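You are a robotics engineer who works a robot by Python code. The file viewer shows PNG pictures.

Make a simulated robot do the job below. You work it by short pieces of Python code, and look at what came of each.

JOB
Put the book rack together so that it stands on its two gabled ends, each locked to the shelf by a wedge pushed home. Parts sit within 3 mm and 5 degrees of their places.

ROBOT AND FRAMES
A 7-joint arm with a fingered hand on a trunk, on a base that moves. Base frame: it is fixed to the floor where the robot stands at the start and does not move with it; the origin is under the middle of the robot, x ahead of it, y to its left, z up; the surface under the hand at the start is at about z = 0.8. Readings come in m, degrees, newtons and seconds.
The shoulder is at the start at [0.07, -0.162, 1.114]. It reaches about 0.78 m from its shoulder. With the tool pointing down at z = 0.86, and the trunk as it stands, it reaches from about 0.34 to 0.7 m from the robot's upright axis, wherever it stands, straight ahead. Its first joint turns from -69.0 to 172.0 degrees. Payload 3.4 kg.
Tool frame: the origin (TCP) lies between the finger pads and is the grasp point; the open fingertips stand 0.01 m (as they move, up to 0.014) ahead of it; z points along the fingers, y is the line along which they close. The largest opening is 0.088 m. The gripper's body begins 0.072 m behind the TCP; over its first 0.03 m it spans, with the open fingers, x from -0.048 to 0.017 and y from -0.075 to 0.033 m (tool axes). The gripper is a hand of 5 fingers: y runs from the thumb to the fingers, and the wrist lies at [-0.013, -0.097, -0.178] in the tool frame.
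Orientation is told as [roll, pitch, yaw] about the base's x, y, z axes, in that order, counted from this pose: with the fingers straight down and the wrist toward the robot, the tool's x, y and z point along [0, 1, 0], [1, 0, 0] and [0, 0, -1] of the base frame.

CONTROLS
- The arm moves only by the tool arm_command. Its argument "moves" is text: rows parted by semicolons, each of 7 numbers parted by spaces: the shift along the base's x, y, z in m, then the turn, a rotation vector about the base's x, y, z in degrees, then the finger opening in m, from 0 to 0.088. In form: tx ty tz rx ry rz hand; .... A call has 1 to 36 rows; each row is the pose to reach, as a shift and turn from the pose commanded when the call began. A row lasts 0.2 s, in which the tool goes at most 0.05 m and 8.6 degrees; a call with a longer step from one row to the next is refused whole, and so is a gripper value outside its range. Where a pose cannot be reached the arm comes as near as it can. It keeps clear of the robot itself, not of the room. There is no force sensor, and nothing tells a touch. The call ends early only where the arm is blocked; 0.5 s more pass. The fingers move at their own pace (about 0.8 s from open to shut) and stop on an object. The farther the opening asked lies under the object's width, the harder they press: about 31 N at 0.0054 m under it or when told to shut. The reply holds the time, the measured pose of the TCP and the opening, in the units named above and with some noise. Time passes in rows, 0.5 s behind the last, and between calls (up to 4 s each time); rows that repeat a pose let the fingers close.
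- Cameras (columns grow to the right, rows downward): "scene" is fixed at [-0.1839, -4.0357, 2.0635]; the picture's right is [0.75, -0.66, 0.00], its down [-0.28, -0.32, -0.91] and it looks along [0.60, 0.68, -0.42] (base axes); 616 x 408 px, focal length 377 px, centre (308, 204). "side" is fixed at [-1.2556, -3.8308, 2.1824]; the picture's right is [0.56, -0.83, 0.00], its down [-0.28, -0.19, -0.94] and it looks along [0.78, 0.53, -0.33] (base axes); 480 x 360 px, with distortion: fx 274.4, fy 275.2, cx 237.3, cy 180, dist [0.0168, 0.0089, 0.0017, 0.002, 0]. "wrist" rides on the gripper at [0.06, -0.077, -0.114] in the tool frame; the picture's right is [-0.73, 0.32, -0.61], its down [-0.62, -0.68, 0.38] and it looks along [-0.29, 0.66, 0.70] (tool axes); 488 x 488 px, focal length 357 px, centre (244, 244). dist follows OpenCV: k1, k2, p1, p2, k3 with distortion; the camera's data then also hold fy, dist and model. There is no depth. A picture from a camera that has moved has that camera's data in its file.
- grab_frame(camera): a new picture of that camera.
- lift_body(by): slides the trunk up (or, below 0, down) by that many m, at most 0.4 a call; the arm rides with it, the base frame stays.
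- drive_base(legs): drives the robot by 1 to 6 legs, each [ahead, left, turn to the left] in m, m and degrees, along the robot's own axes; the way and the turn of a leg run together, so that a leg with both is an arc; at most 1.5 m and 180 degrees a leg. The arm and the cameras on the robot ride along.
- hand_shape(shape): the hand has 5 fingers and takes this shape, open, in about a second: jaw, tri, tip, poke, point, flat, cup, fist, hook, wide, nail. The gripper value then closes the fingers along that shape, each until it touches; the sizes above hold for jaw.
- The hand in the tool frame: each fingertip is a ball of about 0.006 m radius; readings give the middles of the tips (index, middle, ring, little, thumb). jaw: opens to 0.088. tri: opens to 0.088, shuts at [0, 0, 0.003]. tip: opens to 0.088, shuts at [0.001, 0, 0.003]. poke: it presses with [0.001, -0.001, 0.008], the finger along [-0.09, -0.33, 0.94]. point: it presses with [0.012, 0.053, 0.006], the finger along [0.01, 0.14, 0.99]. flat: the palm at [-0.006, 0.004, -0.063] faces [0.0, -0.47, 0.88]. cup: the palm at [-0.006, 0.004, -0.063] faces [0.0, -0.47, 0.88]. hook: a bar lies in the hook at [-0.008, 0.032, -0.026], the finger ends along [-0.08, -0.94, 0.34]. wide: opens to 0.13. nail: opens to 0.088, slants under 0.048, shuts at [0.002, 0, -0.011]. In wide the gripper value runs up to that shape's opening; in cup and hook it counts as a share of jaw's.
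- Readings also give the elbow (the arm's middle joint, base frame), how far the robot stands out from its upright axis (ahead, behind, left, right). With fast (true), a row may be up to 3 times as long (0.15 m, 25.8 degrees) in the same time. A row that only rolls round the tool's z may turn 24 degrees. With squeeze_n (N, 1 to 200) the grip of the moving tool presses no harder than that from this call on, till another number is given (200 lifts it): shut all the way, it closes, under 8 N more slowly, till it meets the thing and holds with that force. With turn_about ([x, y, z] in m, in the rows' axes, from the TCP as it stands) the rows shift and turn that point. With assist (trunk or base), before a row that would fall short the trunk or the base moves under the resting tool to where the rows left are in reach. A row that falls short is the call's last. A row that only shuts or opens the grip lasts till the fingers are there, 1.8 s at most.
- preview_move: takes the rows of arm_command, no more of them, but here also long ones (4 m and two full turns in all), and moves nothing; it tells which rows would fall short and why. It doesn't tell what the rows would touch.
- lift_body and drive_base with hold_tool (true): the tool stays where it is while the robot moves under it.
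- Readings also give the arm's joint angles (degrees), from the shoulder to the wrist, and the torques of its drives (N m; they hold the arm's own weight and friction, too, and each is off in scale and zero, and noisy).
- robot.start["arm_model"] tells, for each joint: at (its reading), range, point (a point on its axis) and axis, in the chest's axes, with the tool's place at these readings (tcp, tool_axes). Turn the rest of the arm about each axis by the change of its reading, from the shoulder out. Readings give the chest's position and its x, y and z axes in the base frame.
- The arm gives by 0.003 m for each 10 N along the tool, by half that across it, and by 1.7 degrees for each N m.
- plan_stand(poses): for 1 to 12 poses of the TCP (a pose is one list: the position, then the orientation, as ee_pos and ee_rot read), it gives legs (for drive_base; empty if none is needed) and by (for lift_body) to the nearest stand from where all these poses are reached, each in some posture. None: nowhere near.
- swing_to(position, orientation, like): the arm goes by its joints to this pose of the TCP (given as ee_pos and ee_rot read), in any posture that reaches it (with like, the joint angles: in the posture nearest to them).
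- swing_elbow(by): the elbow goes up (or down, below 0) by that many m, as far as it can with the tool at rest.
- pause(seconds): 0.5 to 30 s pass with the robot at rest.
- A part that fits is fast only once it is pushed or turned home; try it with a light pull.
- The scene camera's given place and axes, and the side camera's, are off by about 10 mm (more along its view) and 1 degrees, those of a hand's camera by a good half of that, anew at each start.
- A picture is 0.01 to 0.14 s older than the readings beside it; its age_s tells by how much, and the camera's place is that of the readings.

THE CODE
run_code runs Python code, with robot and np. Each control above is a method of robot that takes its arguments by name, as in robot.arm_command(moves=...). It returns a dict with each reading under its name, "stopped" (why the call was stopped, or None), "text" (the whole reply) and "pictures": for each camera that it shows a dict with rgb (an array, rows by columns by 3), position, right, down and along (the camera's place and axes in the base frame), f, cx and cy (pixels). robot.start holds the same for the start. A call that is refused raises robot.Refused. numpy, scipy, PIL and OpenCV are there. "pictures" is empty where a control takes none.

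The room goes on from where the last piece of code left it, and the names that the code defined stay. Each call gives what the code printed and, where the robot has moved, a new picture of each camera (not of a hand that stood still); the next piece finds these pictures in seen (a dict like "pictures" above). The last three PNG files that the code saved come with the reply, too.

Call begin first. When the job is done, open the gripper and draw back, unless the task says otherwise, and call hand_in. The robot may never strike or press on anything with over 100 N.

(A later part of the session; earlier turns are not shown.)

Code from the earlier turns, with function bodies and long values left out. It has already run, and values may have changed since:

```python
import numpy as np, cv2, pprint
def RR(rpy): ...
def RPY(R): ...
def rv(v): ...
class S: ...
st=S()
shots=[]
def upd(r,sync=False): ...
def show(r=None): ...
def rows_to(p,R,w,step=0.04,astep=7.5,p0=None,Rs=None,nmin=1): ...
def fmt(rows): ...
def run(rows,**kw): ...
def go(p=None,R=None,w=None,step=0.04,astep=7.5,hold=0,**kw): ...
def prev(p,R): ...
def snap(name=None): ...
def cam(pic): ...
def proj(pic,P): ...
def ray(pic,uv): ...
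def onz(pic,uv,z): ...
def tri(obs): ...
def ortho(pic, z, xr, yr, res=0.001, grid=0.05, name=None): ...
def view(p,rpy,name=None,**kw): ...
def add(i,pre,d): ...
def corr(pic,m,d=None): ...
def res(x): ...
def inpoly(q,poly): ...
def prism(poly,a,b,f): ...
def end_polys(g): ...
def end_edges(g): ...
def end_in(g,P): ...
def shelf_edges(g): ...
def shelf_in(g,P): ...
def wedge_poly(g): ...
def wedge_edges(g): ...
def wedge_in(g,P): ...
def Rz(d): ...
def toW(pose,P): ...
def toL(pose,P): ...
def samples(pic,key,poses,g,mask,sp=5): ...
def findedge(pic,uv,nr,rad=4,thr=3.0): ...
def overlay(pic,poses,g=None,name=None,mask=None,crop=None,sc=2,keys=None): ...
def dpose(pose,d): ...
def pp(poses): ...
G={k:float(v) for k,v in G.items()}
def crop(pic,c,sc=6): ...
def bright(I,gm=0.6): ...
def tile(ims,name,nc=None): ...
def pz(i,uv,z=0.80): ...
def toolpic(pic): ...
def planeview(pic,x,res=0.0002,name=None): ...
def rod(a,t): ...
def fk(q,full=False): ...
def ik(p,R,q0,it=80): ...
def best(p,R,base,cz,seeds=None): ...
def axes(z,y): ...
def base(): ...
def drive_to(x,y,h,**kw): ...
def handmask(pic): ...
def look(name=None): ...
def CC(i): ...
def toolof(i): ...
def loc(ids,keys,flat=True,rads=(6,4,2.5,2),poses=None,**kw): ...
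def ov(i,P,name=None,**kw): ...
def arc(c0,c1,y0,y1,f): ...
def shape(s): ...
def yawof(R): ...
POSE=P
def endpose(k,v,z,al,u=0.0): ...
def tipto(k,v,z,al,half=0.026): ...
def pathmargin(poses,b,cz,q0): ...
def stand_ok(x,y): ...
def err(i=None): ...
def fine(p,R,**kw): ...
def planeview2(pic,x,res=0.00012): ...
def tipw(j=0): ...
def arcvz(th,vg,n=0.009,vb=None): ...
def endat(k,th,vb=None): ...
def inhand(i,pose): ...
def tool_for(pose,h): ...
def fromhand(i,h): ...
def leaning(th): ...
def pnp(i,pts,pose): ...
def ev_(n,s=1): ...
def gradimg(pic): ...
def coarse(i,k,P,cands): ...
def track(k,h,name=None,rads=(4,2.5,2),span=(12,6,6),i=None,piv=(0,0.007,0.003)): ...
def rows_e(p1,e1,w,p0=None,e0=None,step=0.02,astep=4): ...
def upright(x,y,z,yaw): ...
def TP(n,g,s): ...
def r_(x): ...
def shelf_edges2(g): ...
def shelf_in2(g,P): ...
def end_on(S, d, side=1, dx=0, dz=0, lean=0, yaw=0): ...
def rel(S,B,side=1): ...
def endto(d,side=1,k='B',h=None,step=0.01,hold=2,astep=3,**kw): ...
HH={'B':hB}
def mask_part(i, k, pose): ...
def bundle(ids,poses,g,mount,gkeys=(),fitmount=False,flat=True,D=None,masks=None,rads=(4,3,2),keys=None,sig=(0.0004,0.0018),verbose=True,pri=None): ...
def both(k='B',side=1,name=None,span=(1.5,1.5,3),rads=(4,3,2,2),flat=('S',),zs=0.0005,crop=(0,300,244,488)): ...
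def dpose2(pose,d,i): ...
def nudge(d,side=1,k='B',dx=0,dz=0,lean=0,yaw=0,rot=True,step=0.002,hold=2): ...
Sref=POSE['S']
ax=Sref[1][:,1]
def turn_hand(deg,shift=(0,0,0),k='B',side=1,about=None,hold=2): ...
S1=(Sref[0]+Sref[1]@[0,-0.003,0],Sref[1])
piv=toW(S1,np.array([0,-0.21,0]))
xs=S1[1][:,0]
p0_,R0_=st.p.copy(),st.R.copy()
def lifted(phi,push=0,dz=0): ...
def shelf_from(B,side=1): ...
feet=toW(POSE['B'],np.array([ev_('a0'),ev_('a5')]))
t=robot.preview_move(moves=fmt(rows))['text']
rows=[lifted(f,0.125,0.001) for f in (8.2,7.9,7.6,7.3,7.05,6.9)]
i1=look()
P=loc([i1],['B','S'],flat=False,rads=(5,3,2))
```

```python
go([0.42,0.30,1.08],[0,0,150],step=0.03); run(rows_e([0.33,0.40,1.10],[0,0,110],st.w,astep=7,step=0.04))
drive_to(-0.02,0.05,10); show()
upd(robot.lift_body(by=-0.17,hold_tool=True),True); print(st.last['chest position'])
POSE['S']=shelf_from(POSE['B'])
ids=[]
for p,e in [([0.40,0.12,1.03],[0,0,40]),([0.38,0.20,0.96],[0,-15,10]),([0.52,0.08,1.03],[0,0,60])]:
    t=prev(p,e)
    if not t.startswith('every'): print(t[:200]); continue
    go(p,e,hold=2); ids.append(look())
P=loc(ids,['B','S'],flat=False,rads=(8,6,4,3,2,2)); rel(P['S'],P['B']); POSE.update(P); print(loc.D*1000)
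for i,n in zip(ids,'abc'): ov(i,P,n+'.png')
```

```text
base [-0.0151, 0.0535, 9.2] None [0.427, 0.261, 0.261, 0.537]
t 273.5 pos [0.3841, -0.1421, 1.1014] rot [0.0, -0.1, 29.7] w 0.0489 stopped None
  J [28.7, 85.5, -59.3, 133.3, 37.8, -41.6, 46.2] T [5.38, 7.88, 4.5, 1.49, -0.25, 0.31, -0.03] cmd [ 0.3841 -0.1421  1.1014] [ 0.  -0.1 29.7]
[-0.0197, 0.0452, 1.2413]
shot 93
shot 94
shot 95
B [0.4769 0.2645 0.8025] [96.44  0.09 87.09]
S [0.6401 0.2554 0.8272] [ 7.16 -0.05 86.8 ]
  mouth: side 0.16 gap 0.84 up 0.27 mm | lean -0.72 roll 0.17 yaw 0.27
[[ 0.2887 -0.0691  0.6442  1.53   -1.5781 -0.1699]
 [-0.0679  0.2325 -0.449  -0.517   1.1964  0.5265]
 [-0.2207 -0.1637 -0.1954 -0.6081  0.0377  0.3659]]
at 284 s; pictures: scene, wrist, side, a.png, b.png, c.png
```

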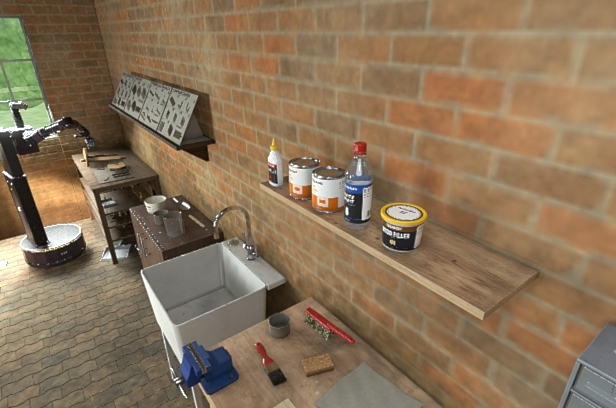

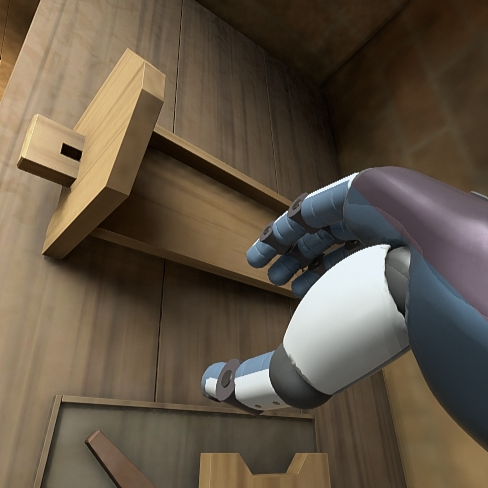

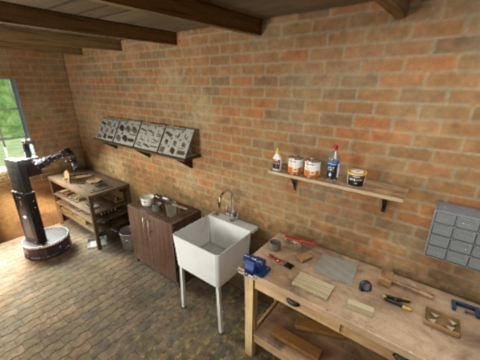

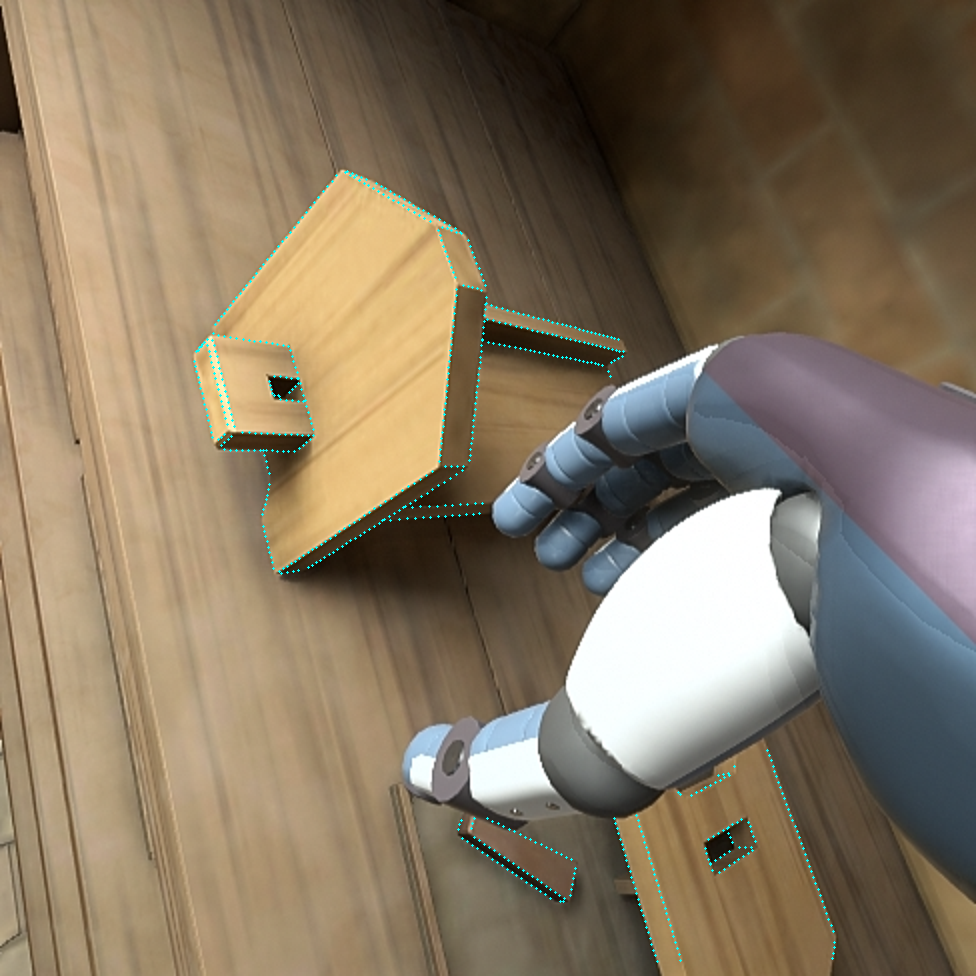

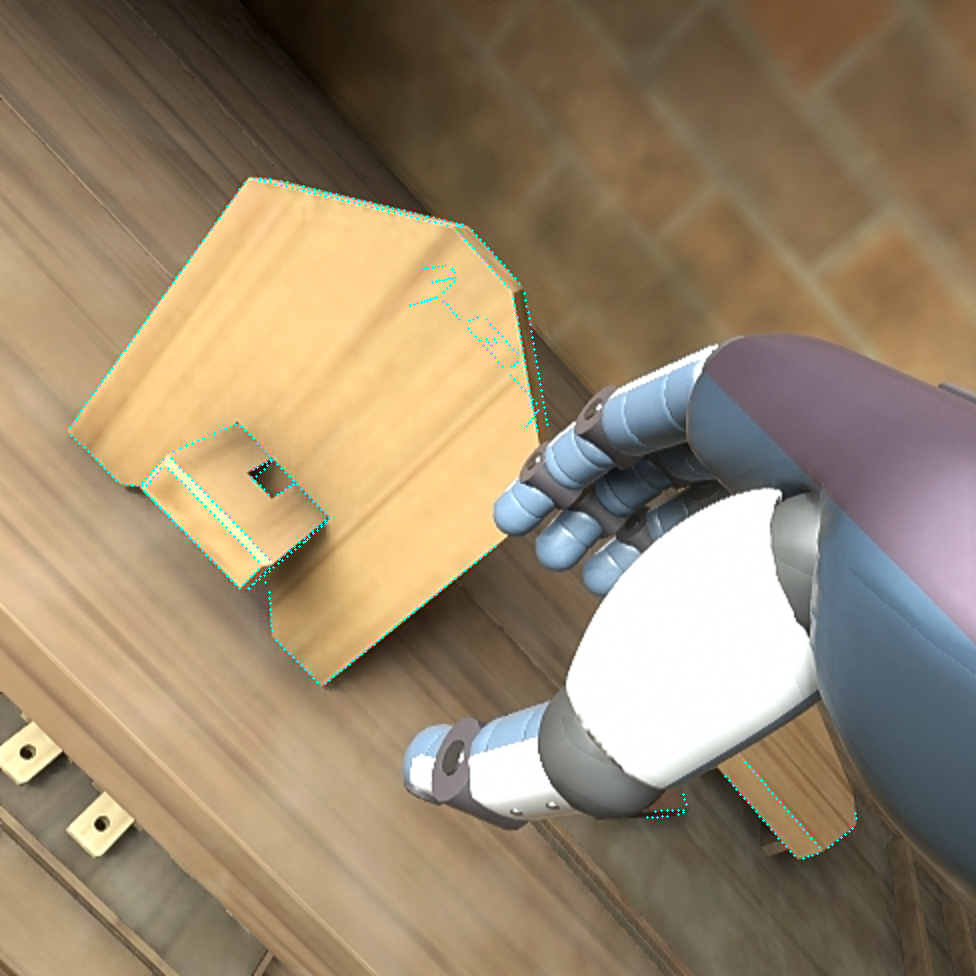

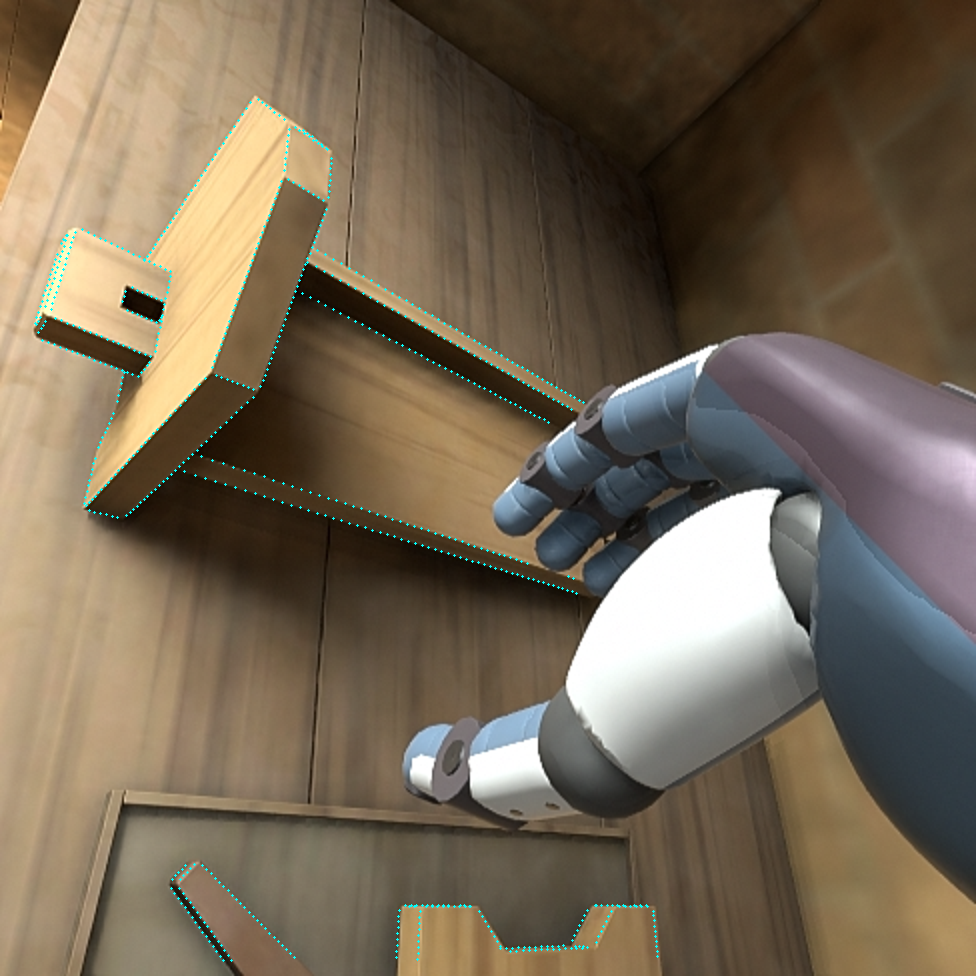

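```python
A=POSE['A']; mid=toW(A,np.array([0.0445,0.155,0.009])); nin=A[1]@np.array([-40,-61,0])/np.hypot(40,61); print(mid,nin,np.degrees(np.arctan2(nin[1],nin[0])))
eA=np.degrees(np.arctan2(nin[1],nin[0]))
def regrip_R(e,beta=48,al=10):
    d=Rz(e+beta)@[1,0,0]; a=np.radians(al); return axes(d*np.cos(a)-np.array([0,0,np.sin(a)]),[0,0,-1])
cV=toW(POSE['V'],np.array([0,0.033,0])); cW=toW(POSE['W'],np.array([0,0.033,0])); print(cV,cW)
poses=[(cV+[0,0,0.06],RR([0,0,-38])),(cV,RR([0,0,-38])),(mid+nin*0.009+[0,0,0.05],RR([0,0,eA-90])),(mid-nin*0.013+[0,0,0.006],regrip_R(eA)),(cW,RR([0,0,43]))]
res_=[]
for x,y in [(0.0,-0.4),(0.01,-0.25),(0.03,-0.15),(0.05,-0.1),(0.08,-0.03)]:
    if not stand_ok(x,y): print('no',x,y); continue
    for h in (-15,0,15,30):
        for cz in (1.1,1.2,1.3):
            m,qs=pathmargin(poses,(x,y,h),cz,[100,30,-110,90,80,-50,100]); res_.append((round(m,1),x,y,h,cz,qs))
res_.sort(key=lambda a:-a[0])
for r in res_[:5]: print(r[:5],np.array(r[5]))
```

```text
[ 0.6257 -0.145   0.8412] [ 0.6448  0.7644 -0.    ] 49.852325553879616
[ 0.5139 -0.3337  0.8133] [0.5474 0.0063 0.8129]
(np.float64(4.4), 0.08, -0.03, 0, 1.2) [[  69.   70.  -99.  121.   30.  -77.  105.]
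 [  51.   65.  -87.  114.   22.  -73.  106.]
 [  93.   23. -122.   94.   56.  -77.  124.]
 [  59.   35.  -76.   49.  119.  -72.   81.]
 [  56.   28.  -88.   99.   35.  -51.   40.]]
(np.float64(2.3), 0.03, -0.15, 30, 1.3) [[  37.   76.  -86.  114.   20.  -75.  133.]
 [  15.   67.  -66.  102.   13.  -72.  128.]
 [  70.   40. -107.   80.   45.  -79.  128.]
 [  36.   40.  -43.   31.  112.  -67.   71.]
 [  38.   34.  -70.   78.   23.  -41.   47.]]
(np.float64(2.3), 0.08, -0.03, -15, 1.1) [[ 103.   49. -117.  120.   51.  -76.  104.]
 [  89.   49. -112.  116.   40.  -76.  104.]
 [ 107.    3. -121.   85.   74.  -73.  112.]
 [  75.   18.  -86.   46.  124.  -79.   87.]
 [  76.   11.  -95.   99.   53.  -54.   39.]]
(np.float64(0.6), 0.03, -0.15, 0, 1.1) [[ 111.   41. -128.  121.   58.  -79.  123.]
 [  98.   42. -124.  117.   48.  -80.  125.]
 [ 104.   -1. -123.   69.   80.  -77.  112.]
 [  72.   23.  -79.   50.  118.  -72.   98.]
 [  76.    6.  -93.   82.   52.  -54.   43.]]
(np.float64(0.5), 0.08, -0.03, 15, 1.3) [[  34.   79.  -85.  112.   14.  -64.  122.]
 [  13.   69.  -64.  101.    8.  -61.  118.]
 [  66.   43. -103.   93.   35.  -81.  123.]
 [  41.   38.  -54.   29.  115.  -73.   63.]
 [  34.   38.  -73.   92.   22.  -41.   40.]]
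at 284 s; pictures: none, as the robot has not moved
```

```python
def pinchR(e,tilt=25):   # e: heading of the wedge's tip
    d=Rz(e)@[1,0,0]; t=np.radians(tilt); return axes(d*np.sin(t)-np.array([0,0,np.cos(t)]),Rz(e-90)@[1,0,0])
poses=[(cV+[0,0,0.06],pinchR(52)),(cV,pinchR(52)),(mid+nin*0.009+[0,0,0.05],pinchR(eA)),(mid-nin*0.013+[0,0,0.006],regrip_R(eA)),(cW,pinchR(133))]
res_=[]
for x,y in [(0.0,-0.4),(0.01,-0.25),(0.03,-0.15),(0.05,-0.1),(0.08,-0.03)]:
    for h in (-15,0,15,30):
        for cz in (1.05,1.15,1.25):
            m,qs=pathmargin(poses,(x,y,h),cz,[100,30,-110,90,80,-50,100]); res_.append((round(m,1),x,y,h,cz,qs))
res_.sort(key=lambda a:-a[0])
for r in res_[:5]: print(r[:5],np.array(r[5]))
```

```text
(np.float64(7.4), 0.05, -0.1, 0, 1.05) [[  89.   75.  -94.  134.   44.  -72.  114.]
 [  67.   74.  -84.  132.   32.  -69.  116.]
 [ 105.   27. -111.  103.   55.  -74.  135.]
 [  78.   35.  -84.   64.  124.  -73.  102.]
 [  73.   22.  -82.   90.   80.  -48.   30.]]
(np.float64(6.0), 0.08, -0.03, 0, 1.05) [[  81.   91.  -87.  134.   48.  -61.  101.]
 [  59.   88.  -78.  131.   34.  -55.  109.]
 [ 105.   42. -109.  115.   51.  -75.  132.]
 [  79.   47.  -86.   71.  127.  -74.   98.]
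 [  71.   36.  -81.  103.   81.  -48.   29.]]
(np.float64(5.4), 0.08, -0.03, 30, 1.15) [[  82.  132. -118.  131.   20.  -37.  114.]
 [  93.  129. -135.  124.    8.  -35.  120.]
 [  65.   86.  -89.  129.   28.  -76.  137.]
 [  36.   84.  -68.   79.  143.  -58.   77.]
 [  36.   73.  -65.  113.   68.  -27.   35.]]
(np.float64(4.9), 0.03, -0.15, 0, 1.05) [[  96.   63. -102.  132.   44.  -76.  123.]
 [  77.   63.  -93.  130.   32.  -75.  123.]
 [ 105.   17. -111.   93.   58.  -73.  135.]
 [  78.   25.  -82.   55.  121.  -73.  103.]
 [  74.   12.  -81.   78.   81.  -48.   27.]]
(np.float64(4.8), 0.03, -0.15, 0, 1.15) [[  65.   61.  -88.  126.   25.  -73.  123.]
 [  43.   57.  -72.  119.   15.  -70.  118.]
 [  83.   17. -101.   89.   39.  -76.  133.]
 [  67.   18.  -75.   40.  114.  -72.   91.]
 [  61.    8.  -78.   67.   76.  -44.   15.]]
at 284 s; pictures: none, as the robot has not moved
```

```python
go([0.45,-0.05,1.03],[0,0,10]); drive_to(0.045,-0.1,0); upd(robot.lift_body(by=1.08-st.last['chest position'][2],hold_tool=True),True); print(st.last['chest position']); show()
shape('tip')
def gochk(p,R,**kw):
    R=RR(R) if np.ndim(R)==1 else R
    t=robot.preview_move(moves=fmt(rows_to(p,R,st.w,step=0.06,astep=10)))['text']
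    if not t.startswith('every'): print('UNREACH',t[:400]); raise RuntimeError('unreachable')
    return go(p,R,**kw)
gochk(cV+[0,0,0.10],pinchR(52),w=0.035,hold=3); i1=look(); show()
gochk(cV+[0,0,0.035],pinchR(52),step=0.02,hold=2); i2=look(); show()
P=loc([i1,i2],['V'],rads=(6,4,3,2)); pp({'V0':POSE['V']}); ov(i1,P,'a.png'); ov(i2,P,'b.png')
```

```text
base [0.0399, -0.1038, 0.0] None [0.505, 0.261, 0.261, 0.482]
[0.0403, -0.1072, 1.0804]
t 291.4 pos [0.4886, -0.28, 1.0326] rot [-0.1, 0.0, 0.6] w 0.0489 stopped None
  J [136.4, 57.2, -116.4, 126.7, 82.9, -72.0, 69.0] T [8.43, -4.61, 4.59, -2.05, -0.51, 0.27, 0.06] cmd [ 0.4886 -0.28    1.0326] [-0.1  0.   0.6]
shot 96
t 295.2 pos [0.5146, -0.3294, 0.911] rot [24.9, 0.2, -37.8] w 0.0359 stopped None
  J [115.7, 69.3, -123.5, 133.0, 45.7, -66.9, 121.8] T [8.1, -3.65, 5.17, -0.98, -0.44, 0.12, -0.01] cmd [ 0.5139 -0.3337  0.9133] [ 25.   0. -38.]
shot 97
t 296.5 pos [0.5138, -0.3302, 0.8451] rot [24.9, 0.2, -37.8] w 0.0359 stopped None
  J [101.0, 68.0, -122.2, 130.5, 31.7, -63.8, 128.7] T [9.14, -0.86, 4.96, 0.22, -0.47, -0.06, -0.01] cmd [ 0.5139 -0.3337  0.8483] [ 25.   0. -38.]
V [ 0.4931 -0.3577  0.8151] [  0.    -0.   -37.52]
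V0 [ 0.4937 -0.3598  0.8133] [ -0.    0.  -37.8]
at 297 s; pictures: scene, wrist, side, a.png, b.png
```

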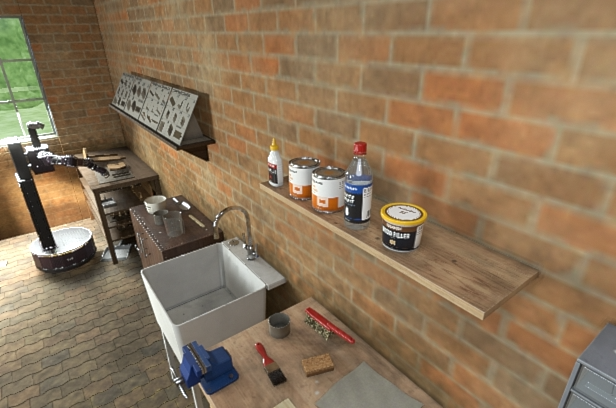

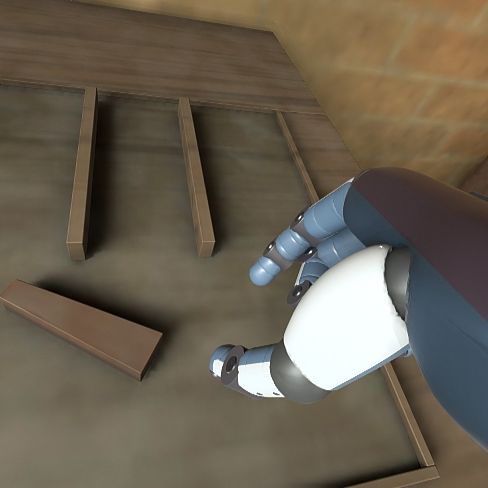

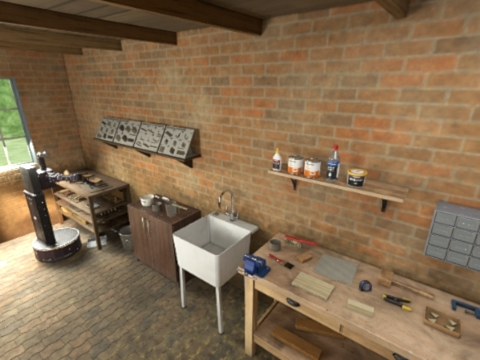

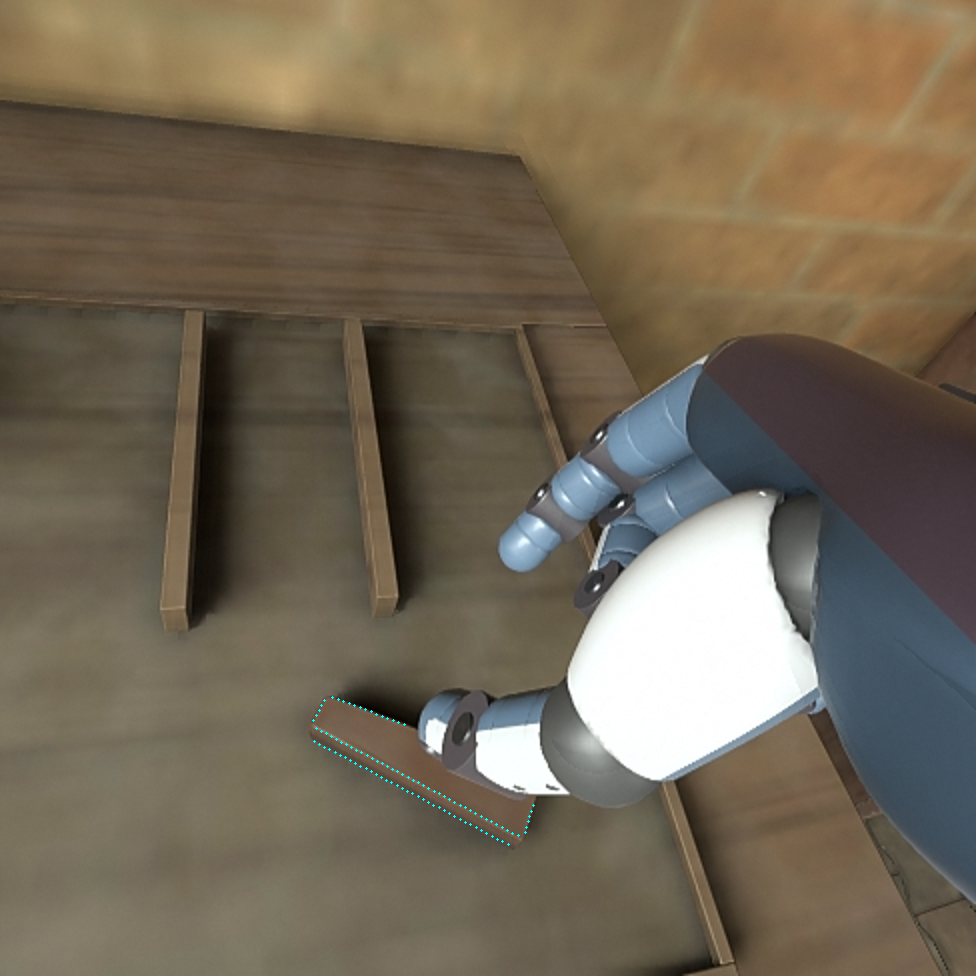

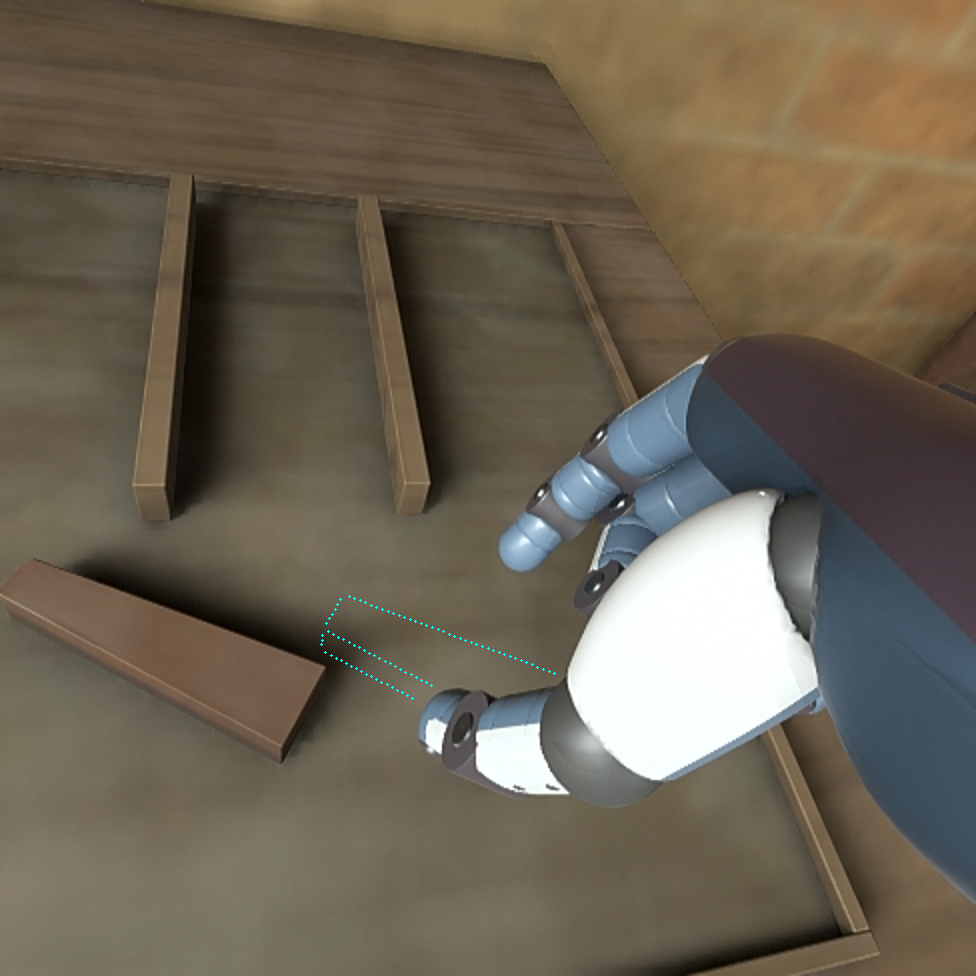

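```python
for i,pts in [(96,[(163,608),(186,607),(375,600),(398,598)]),(97,[(136,486),(166,486),(402,485),(429,484)])]:
    print(i,[onz(CC(i),np.array(uv)/2,0.823).round(4).tolist() for uv in pts])
for i,pts in [(96,[(313,727),(330,696),(522,836)]),(97,[(2,591),(34,560),(281,748),(326,666)])]:
    print(i,[onz(CC(i),np.array(uv)/2,0.819).round(4).tolist() for uv in pts])
print(toolof(96)[0],toolof(97)[0],shots[97]['age_s'])
i=look('a.png'); print(st.last['text'])
```

```text
96 [[0.5814, -0.2571, 0.823], [0.5805, -0.2639, 0.823], [0.5717, -0.3249, 0.823], [0.571, -0.333, 0.823]]
97 [[0.5814, -0.2572, 0.823], [0.5805, -0.2642, 0.823], [0.5728, -0.3255, 0.823], [0.5722, -0.3334, 0.823]]
96 [[0.5335, -0.2971, 0.819], [0.5423, -0.304, 0.819], [0.4861, -0.3519, 0.819]]
97 [[0.5577, -0.2283, 0.819], [0.5651, -0.2344, 0.819], [0.5081, -0.2829, 0.819], [0.5248, -0.2957, 0.819]]
[ 0.5148 -0.3292  0.9107] [ 0.5147 -0.3292  0.8465] 0.021
shot 98
time: 296.5
ee_pos: [0.5138, -0.3302, 0.8451]
ee_rot: [24.9, 0.2, -37.8]
width: 0.0359
shape: tip
fingertips: [[0.0004, 0.0242, 0.0027], [-0.007, -0.004, -0.0402], [-0.0214, -0.0059, -0.0461], [-0.0313, -0.0077, -0.0522], [-0.0004, -0.0232, 0.0023]]
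joint angles: [101.0, 68.0, -122.2, 130.5, 31.7, -63.8, 128.7]
joint torques: [9.14, -0.86, 4.96, 0.22, -0.47, -0.06, -0.01]
elbow: [0.2486, -0.5454, 1.0935]
joints allow a turn about the tool's z of: [90.0, -360.0]
trunk travel left (down, up): [-0.566, 0.374]
robot x, y, heading: [0.0399, -0.1039, 0.0]
stands out: [0.506, 0.261, 0.261, 0.511]
chest position: [0.0413, -0.1076, 1.0816]
chest axes: [[1.0, 0.0025, -0.0004], [-0.0025, 1.0, 0.002], [0.0004, -0.002, 1.0]]
at 297 s; pictures: a.png
```

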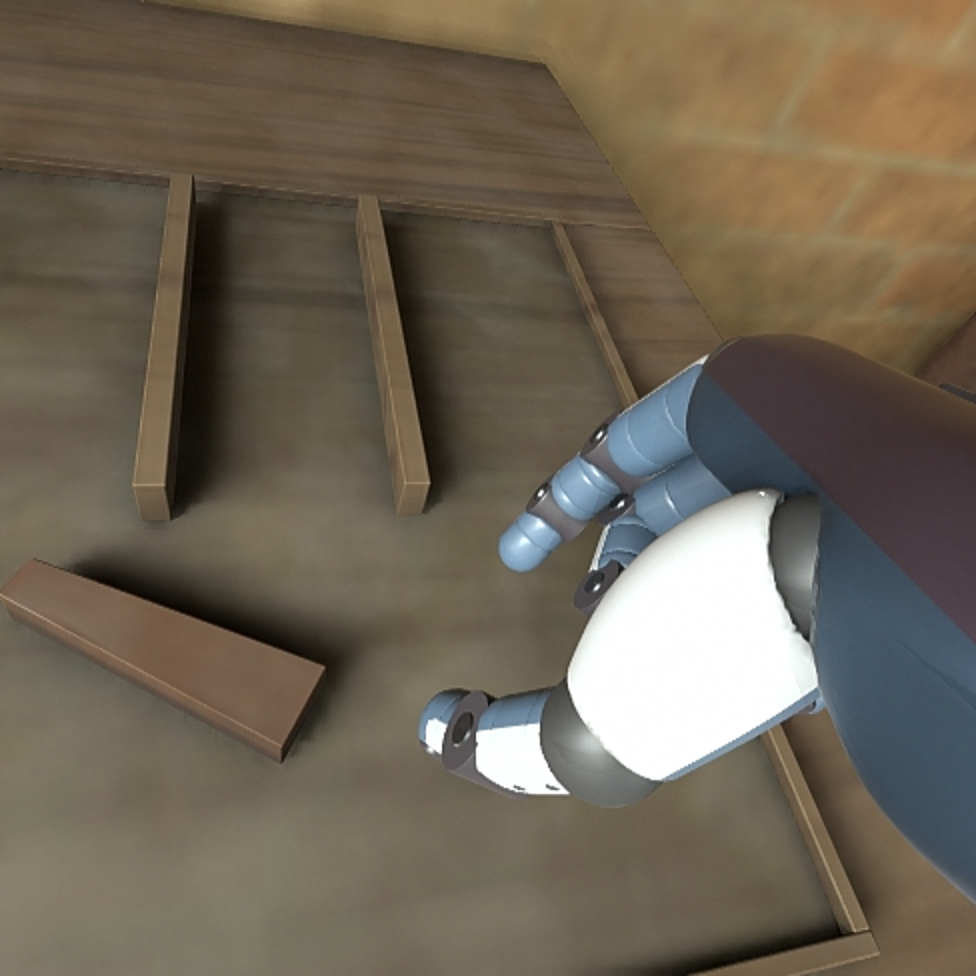

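```python
POSE['V']=(np.array([0.5165,-0.2893,0.813]),Rz(-37.5))
POSE['V']=loc([98],['V'],rads=(6,4,3,2))['V']
cV=toW(POSE['V'],np.array([0,0.033,0])); eV=yawof(POSE['V'][1])+90; cV[2]=0.813
gochk(cV+[0,0,0.035],pinchR(eV),step=0.02,hold=2); i2=look(); show()
P=loc([98,i2],['V'],rads=(6,4,3,2)); ov(i2,P,'a.png'); print(loc.D*1000)
```

```text
V [ 0.516  -0.2894  0.8151] [  0.     0.   -37.18]
shot 99
t 297.9 pos [0.537, -0.2626, 0.8469] rot [24.9, 0.3, -37.3] w 0.0359 stopped None
  J [100.4, 52.9, -119.7, 127.8, 35.4, -70.4, 137.4] T [11.29, -0.42, 4.88, 0.04, -0.63, -0.05, -0.04] cmd [ 0.536  -0.2631  0.848 ] [ 25.    0.  -37.2]
V [ 0.5159 -0.2898  0.8137] [ -0.     0.   -37.28]
[[-0.337  -0.186  -0.1983 -1.1092  0.7698 -0.2749]
 [ 0.337   0.186   0.1985  0.4348 -1.2752  0.6456]]
at 298 s; pictures: scene, wrist, side, a.png
```

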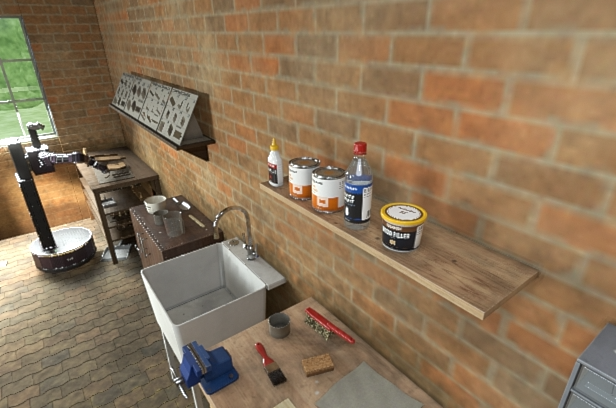

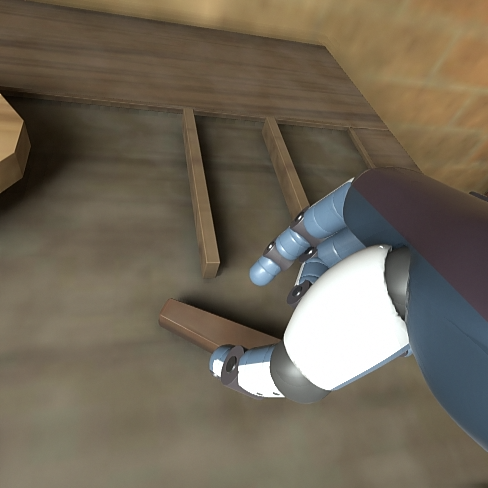

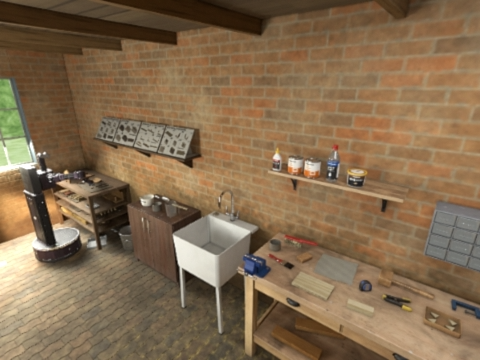

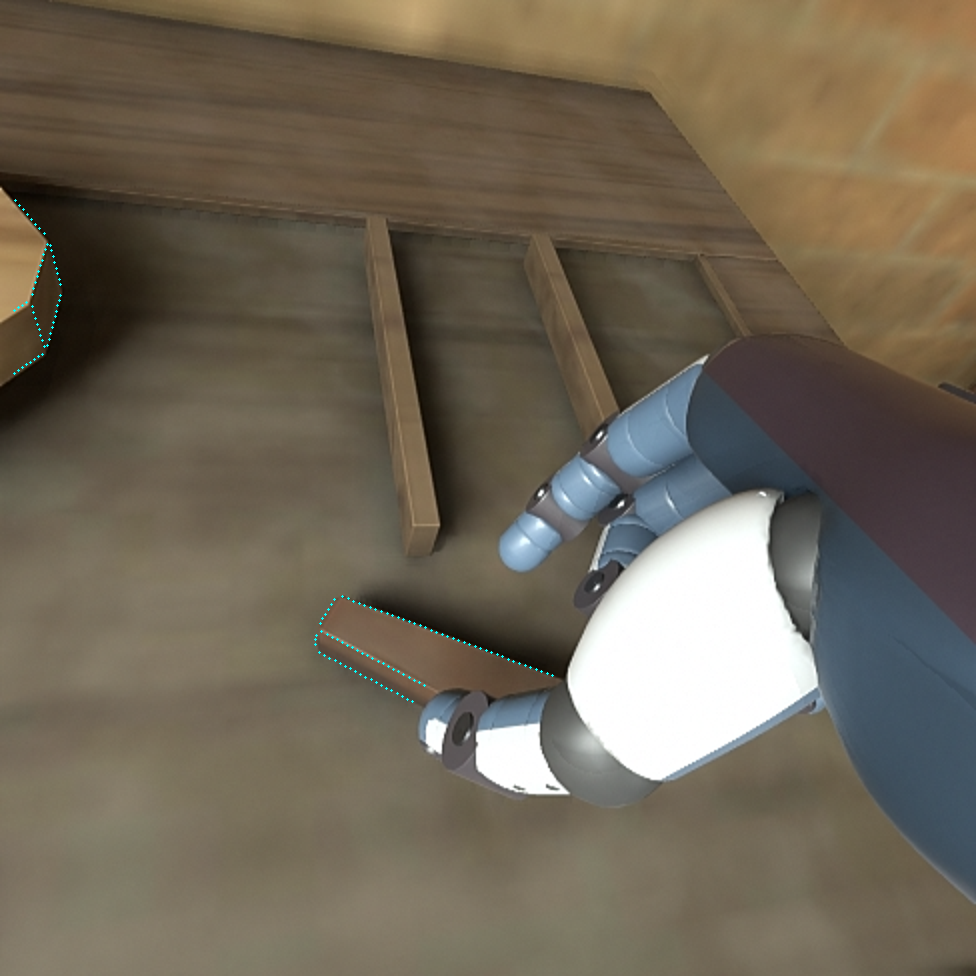

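```python
POSE['V']=P['V']
def pick_wedge(k,tilt=25,yl=0.033,zc=0.8138):
    c=toW(POSE[k],np.array([0,yl,0])); c[2]=zc; R=pinchR(yawof(POSE[k][1])+90,tilt); p=c-R@[0,0,0.003]
    fine(p+[0,0,0.010],R,step=0.01,hold=1); fine(p,R,step=0.004,hold=1); print(err()[0],st.last['joint torques'][:4],st.last['fingertips'][0],st.last['fingertips'][4])
    i=look(); P=loc([i],[k],rads=(4,3,2),pri=lambda P,g,m:np.array([(P[k][0][2]-0.813)/0.0005])); h=inhand(i,P[k]); print('tips',toL(h,np.array(st.last['fingertips']))[[0,4]])
    go(w=0.024,hold=1); go(w=0.0,hold=3,squeeze_n=8); print(st.last['width'],st.last['fingertips'][0],st.last['fingertips'][4])
    go(st.p+[0,0,0.024],step=0.008); go(st.p+[0,0,0.03],step=0.015,hold=1)
    return h
HH['V']=pick_wedge('V'); HH['V']=track('V',HH['V'],'a.png',span=(6,6,6),piv=(0,0,0.003))
```

```text
[ 0.0008  0.0021 -0.0006] [10.99, -0.28, 4.52, 0.29] [0.0004, 0.0242, 0.0027] [-0.0004, -0.0232, 0.0023]
shot 100
V [ 0.5163 -0.2896  0.8135] [  0.    -0.   -37.52]
tips [[ 0.0242  0.0329  0.0028]
 [-0.0232  0.0318  0.0028]]
0.0112 [0.0013, 0.0117, 0.0041] [0.0016, -0.0132, 0.0027]
shot 101
V [ 0.5146 -0.2908  0.872 ] [ -2.69   2.61 -36.68]
 score 9.3 TCP in part [0.0011 0.0324 0.0012] turn in hand [ 2.85 -2.6   0.28] tips [[0.013, 0.0353, -0.0013], [-0.0039, 0.0052, 0.0383], [-0.0119, 0.0353, -0.0011]]
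at 305 s; pictures: scene, wrist, side, a.png
```

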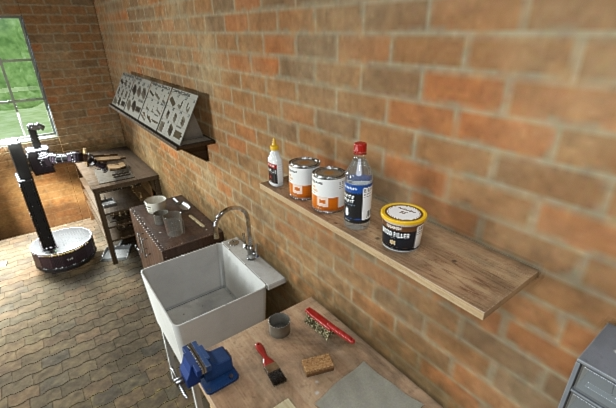

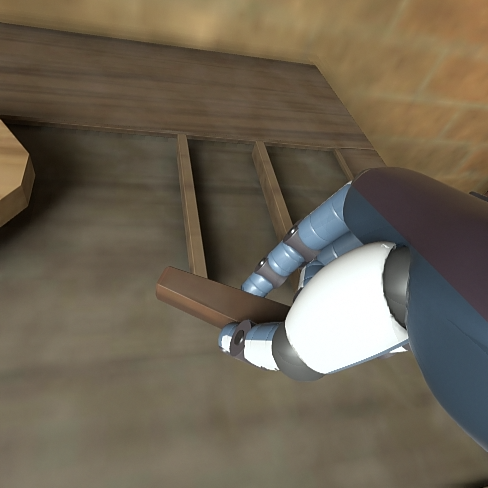

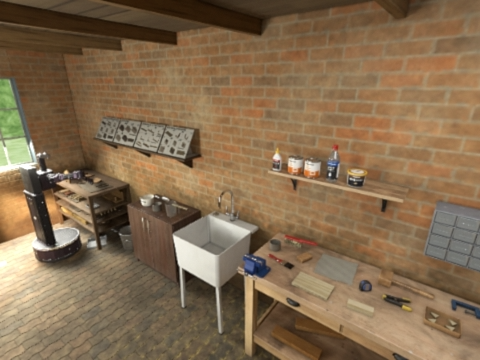

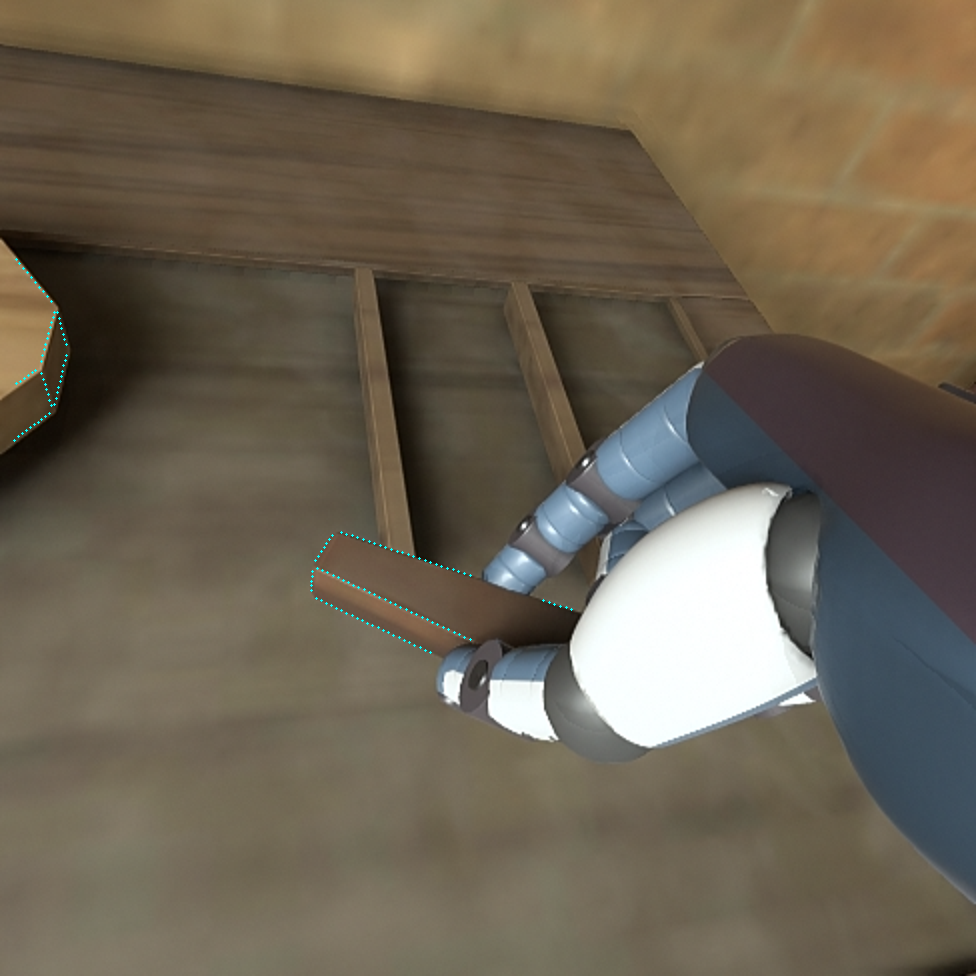

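```python
def stage_wedge(k,tilt=25,over=0.023):
    A=POSE['A']; mid=toW(A,np.array([0.0445,0.155,0.009])); nin=A[1]@np.array([-40,-61,0])/np.hypot(40,61); e=np.degrees(np.arctan2(nin[1],nin[0]))
    R=pinchR(e,tilt); c=mid+nin*(0.034-over); c[2]=0.8412+0.0075; p=c-R@[0,0,0.003]
    gochk(np.r_[st.p[:2],0.885],st.R); gochk(p+[0,0,0.035],R,step=0.03,astep=6,hold=2)
    i=look(); P=loc([i],['A'],rads=(4,3,2)); print('A shift',(P['A'][0]-A[0])*1000)
    if np.linalg.norm(P['A'][0]-A[0])>0.004: ov(i,P,'a.png'); return
    fine(p+[0,0,0.008],R,step=0.008,hold=1); fine(p,R,step=0.003,hold=2); print(err()[0],st.last['joint torques'][:4])
    go(w=0.020,hold=2); go(w=0.035,hold=2); go(st.p+[0,0,0.03],step=0.01,hold=1)
    P=dict(POSE); P[k]=(np.r_[(mid-nin*over)[:2],0.8472],Rz(e-90)); i=look()
    go(st.p+[0,0,0.02]-nin*0.05,step=0.02,hold=2); i2=look()
    P=loc([i,i2],[k,'A'],poses=P,rads=(8,5,3,2)); ov(i2,P,'a.png'); POSE.update(P)
    print('overhang',(toW(P['A'],np.array([0.0445,0.155,0.009]))-P[k][0])@nin)
stage_wedge('V'); show()
```

```text
shot 102
A [0.6877 0.0042 0.8325] [  0.    -0.   173.13]
A shift [-0.7421  0.6639  0.2794]
[-0.0002  0.0012 -0.0038] [14.63, 0.1, 4.98, -0.93]
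shot 103
shot 104
V [ 0.6102 -0.1611  0.8478] [  0.     0.   -39.98]
A [0.688  0.0042 0.8321] [  0.    -0.01 173.04]
overhang 0.02241999359741077
t 315.3 pos [0.5981, -0.1751, 0.9006] rot [24.6, -0.2, -39.9] w 0.0335 stopped None
  J [107.1, 31.6, -117.0, 112.1, 51.0, -72.4, 140.3] T [13.67, -0.82, 5.34, -1.56, -0.43, -0.11, -0.04] cmd [ 0.5993 -0.177   0.9041] [ 24.8  -0.2 -40.1]
at 315 s; pictures: scene, wrist, side, a.png
```

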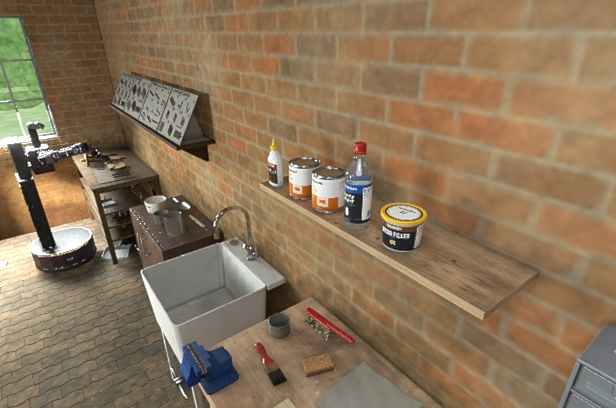

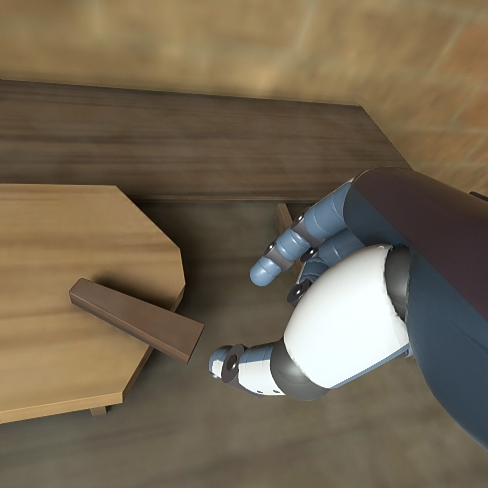

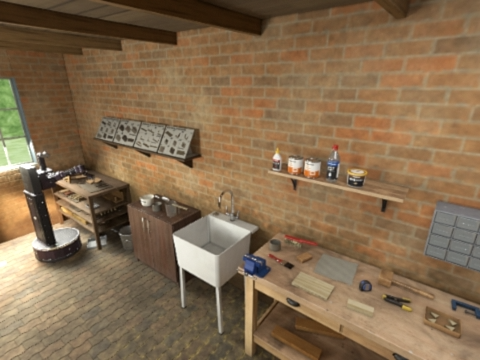

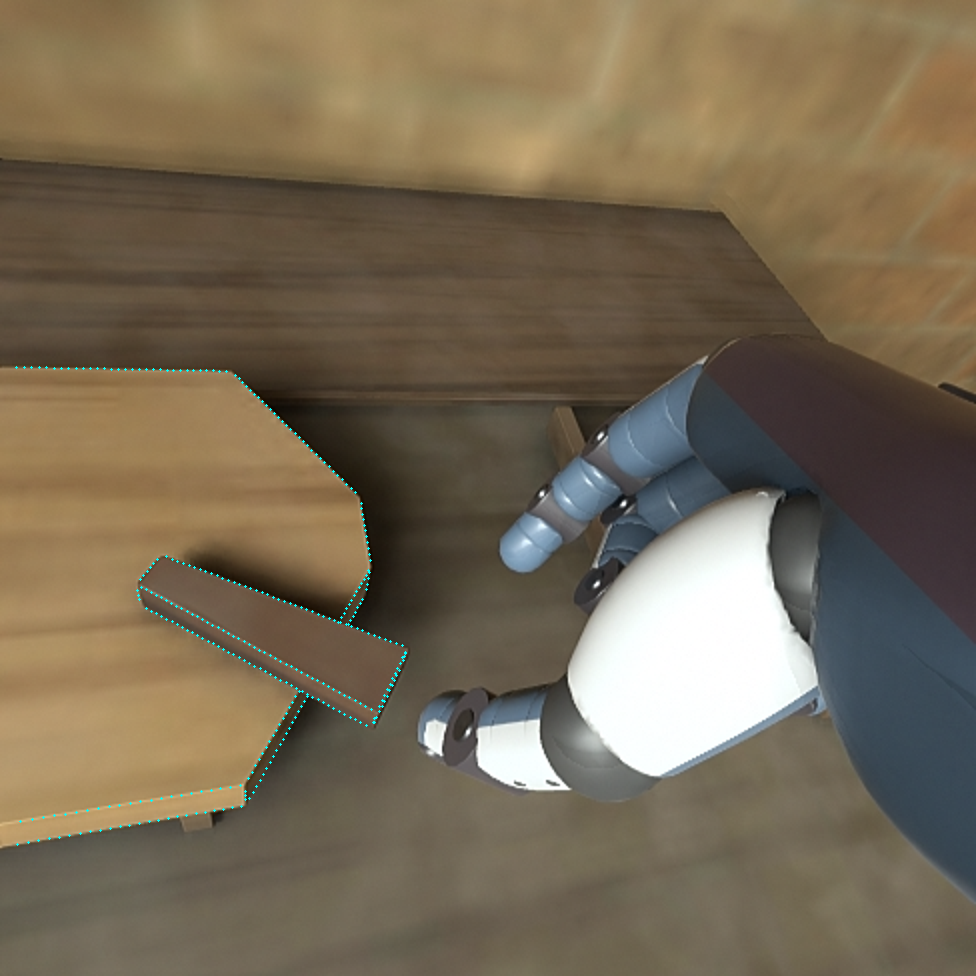

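```python
def regrip_pose(k,al=13,beta=48,yl=0.011):
    e=yawof(POSE[k][1])+90; R=regrip_R(e,beta,al); c=toW(POSE[k],np.array([0,yl,0])); c[2]=0.8472
    return c-R@[0,0,0.003],R,Rz(e)@[1,0,0]
p,R,d=regrip_pose('V')
gochk(p-d*0.04+[0,0,0.08],R,w=0.03,astep=6,hold=2); i1=look(); show()
gochk(p-d*0.028+[0,0,0.012],R,step=0.015,hold=2); i2=look(); show(); print(err()[0])
P=loc([i1,i2],['V','A'],rads=(6,4,3,2)); ov(i2,P,'a.png'); pp({k:POSE[k] for k in 'VA'})
```

```text
shot 105
t 318.6 pos [0.5919, -0.1842, 0.9262] rot [0.3, 77.2, -81.6] w 0.0275 stopped None
  J [88.2, 41.1, -92.3, 72.6, 128.0, -72.1, 106.1] T [15.08, -0.1, 5.26, -0.12, 0.37, 0.12, 0.01] cmd [ 0.592  -0.1862  0.9279] [ -0.  77. -82.]
shot 106
t 320.1 pos [0.5994, -0.174, 0.8563] rot [0.6, 77.1, -81.1] w 0.0275 stopped None
  J [80.1, 37.0, -91.9, 66.6, 125.8, -67.8, 100.3] T [15.49, 1.62, 4.93, 0.19, 0.31, 0.15, 0.02] cmd [ 0.5997 -0.177   0.8599] [ -0.  77. -82.]
[-0.0002  0.0024 -0.0023]
V [ 0.6109 -0.1634  0.8482] [  0.    -0.   -40.04]
A [0.6885 0.003  0.8325] [  0.01   0.   173.04]
V [ 0.6102 -0.1611  0.8478] [  0.     0.   -39.98]
A [0.688  0.0042 0.8321] [  0.    -0.01 173.04]
at 320 s; pictures: scene, wrist, side, a.png
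```

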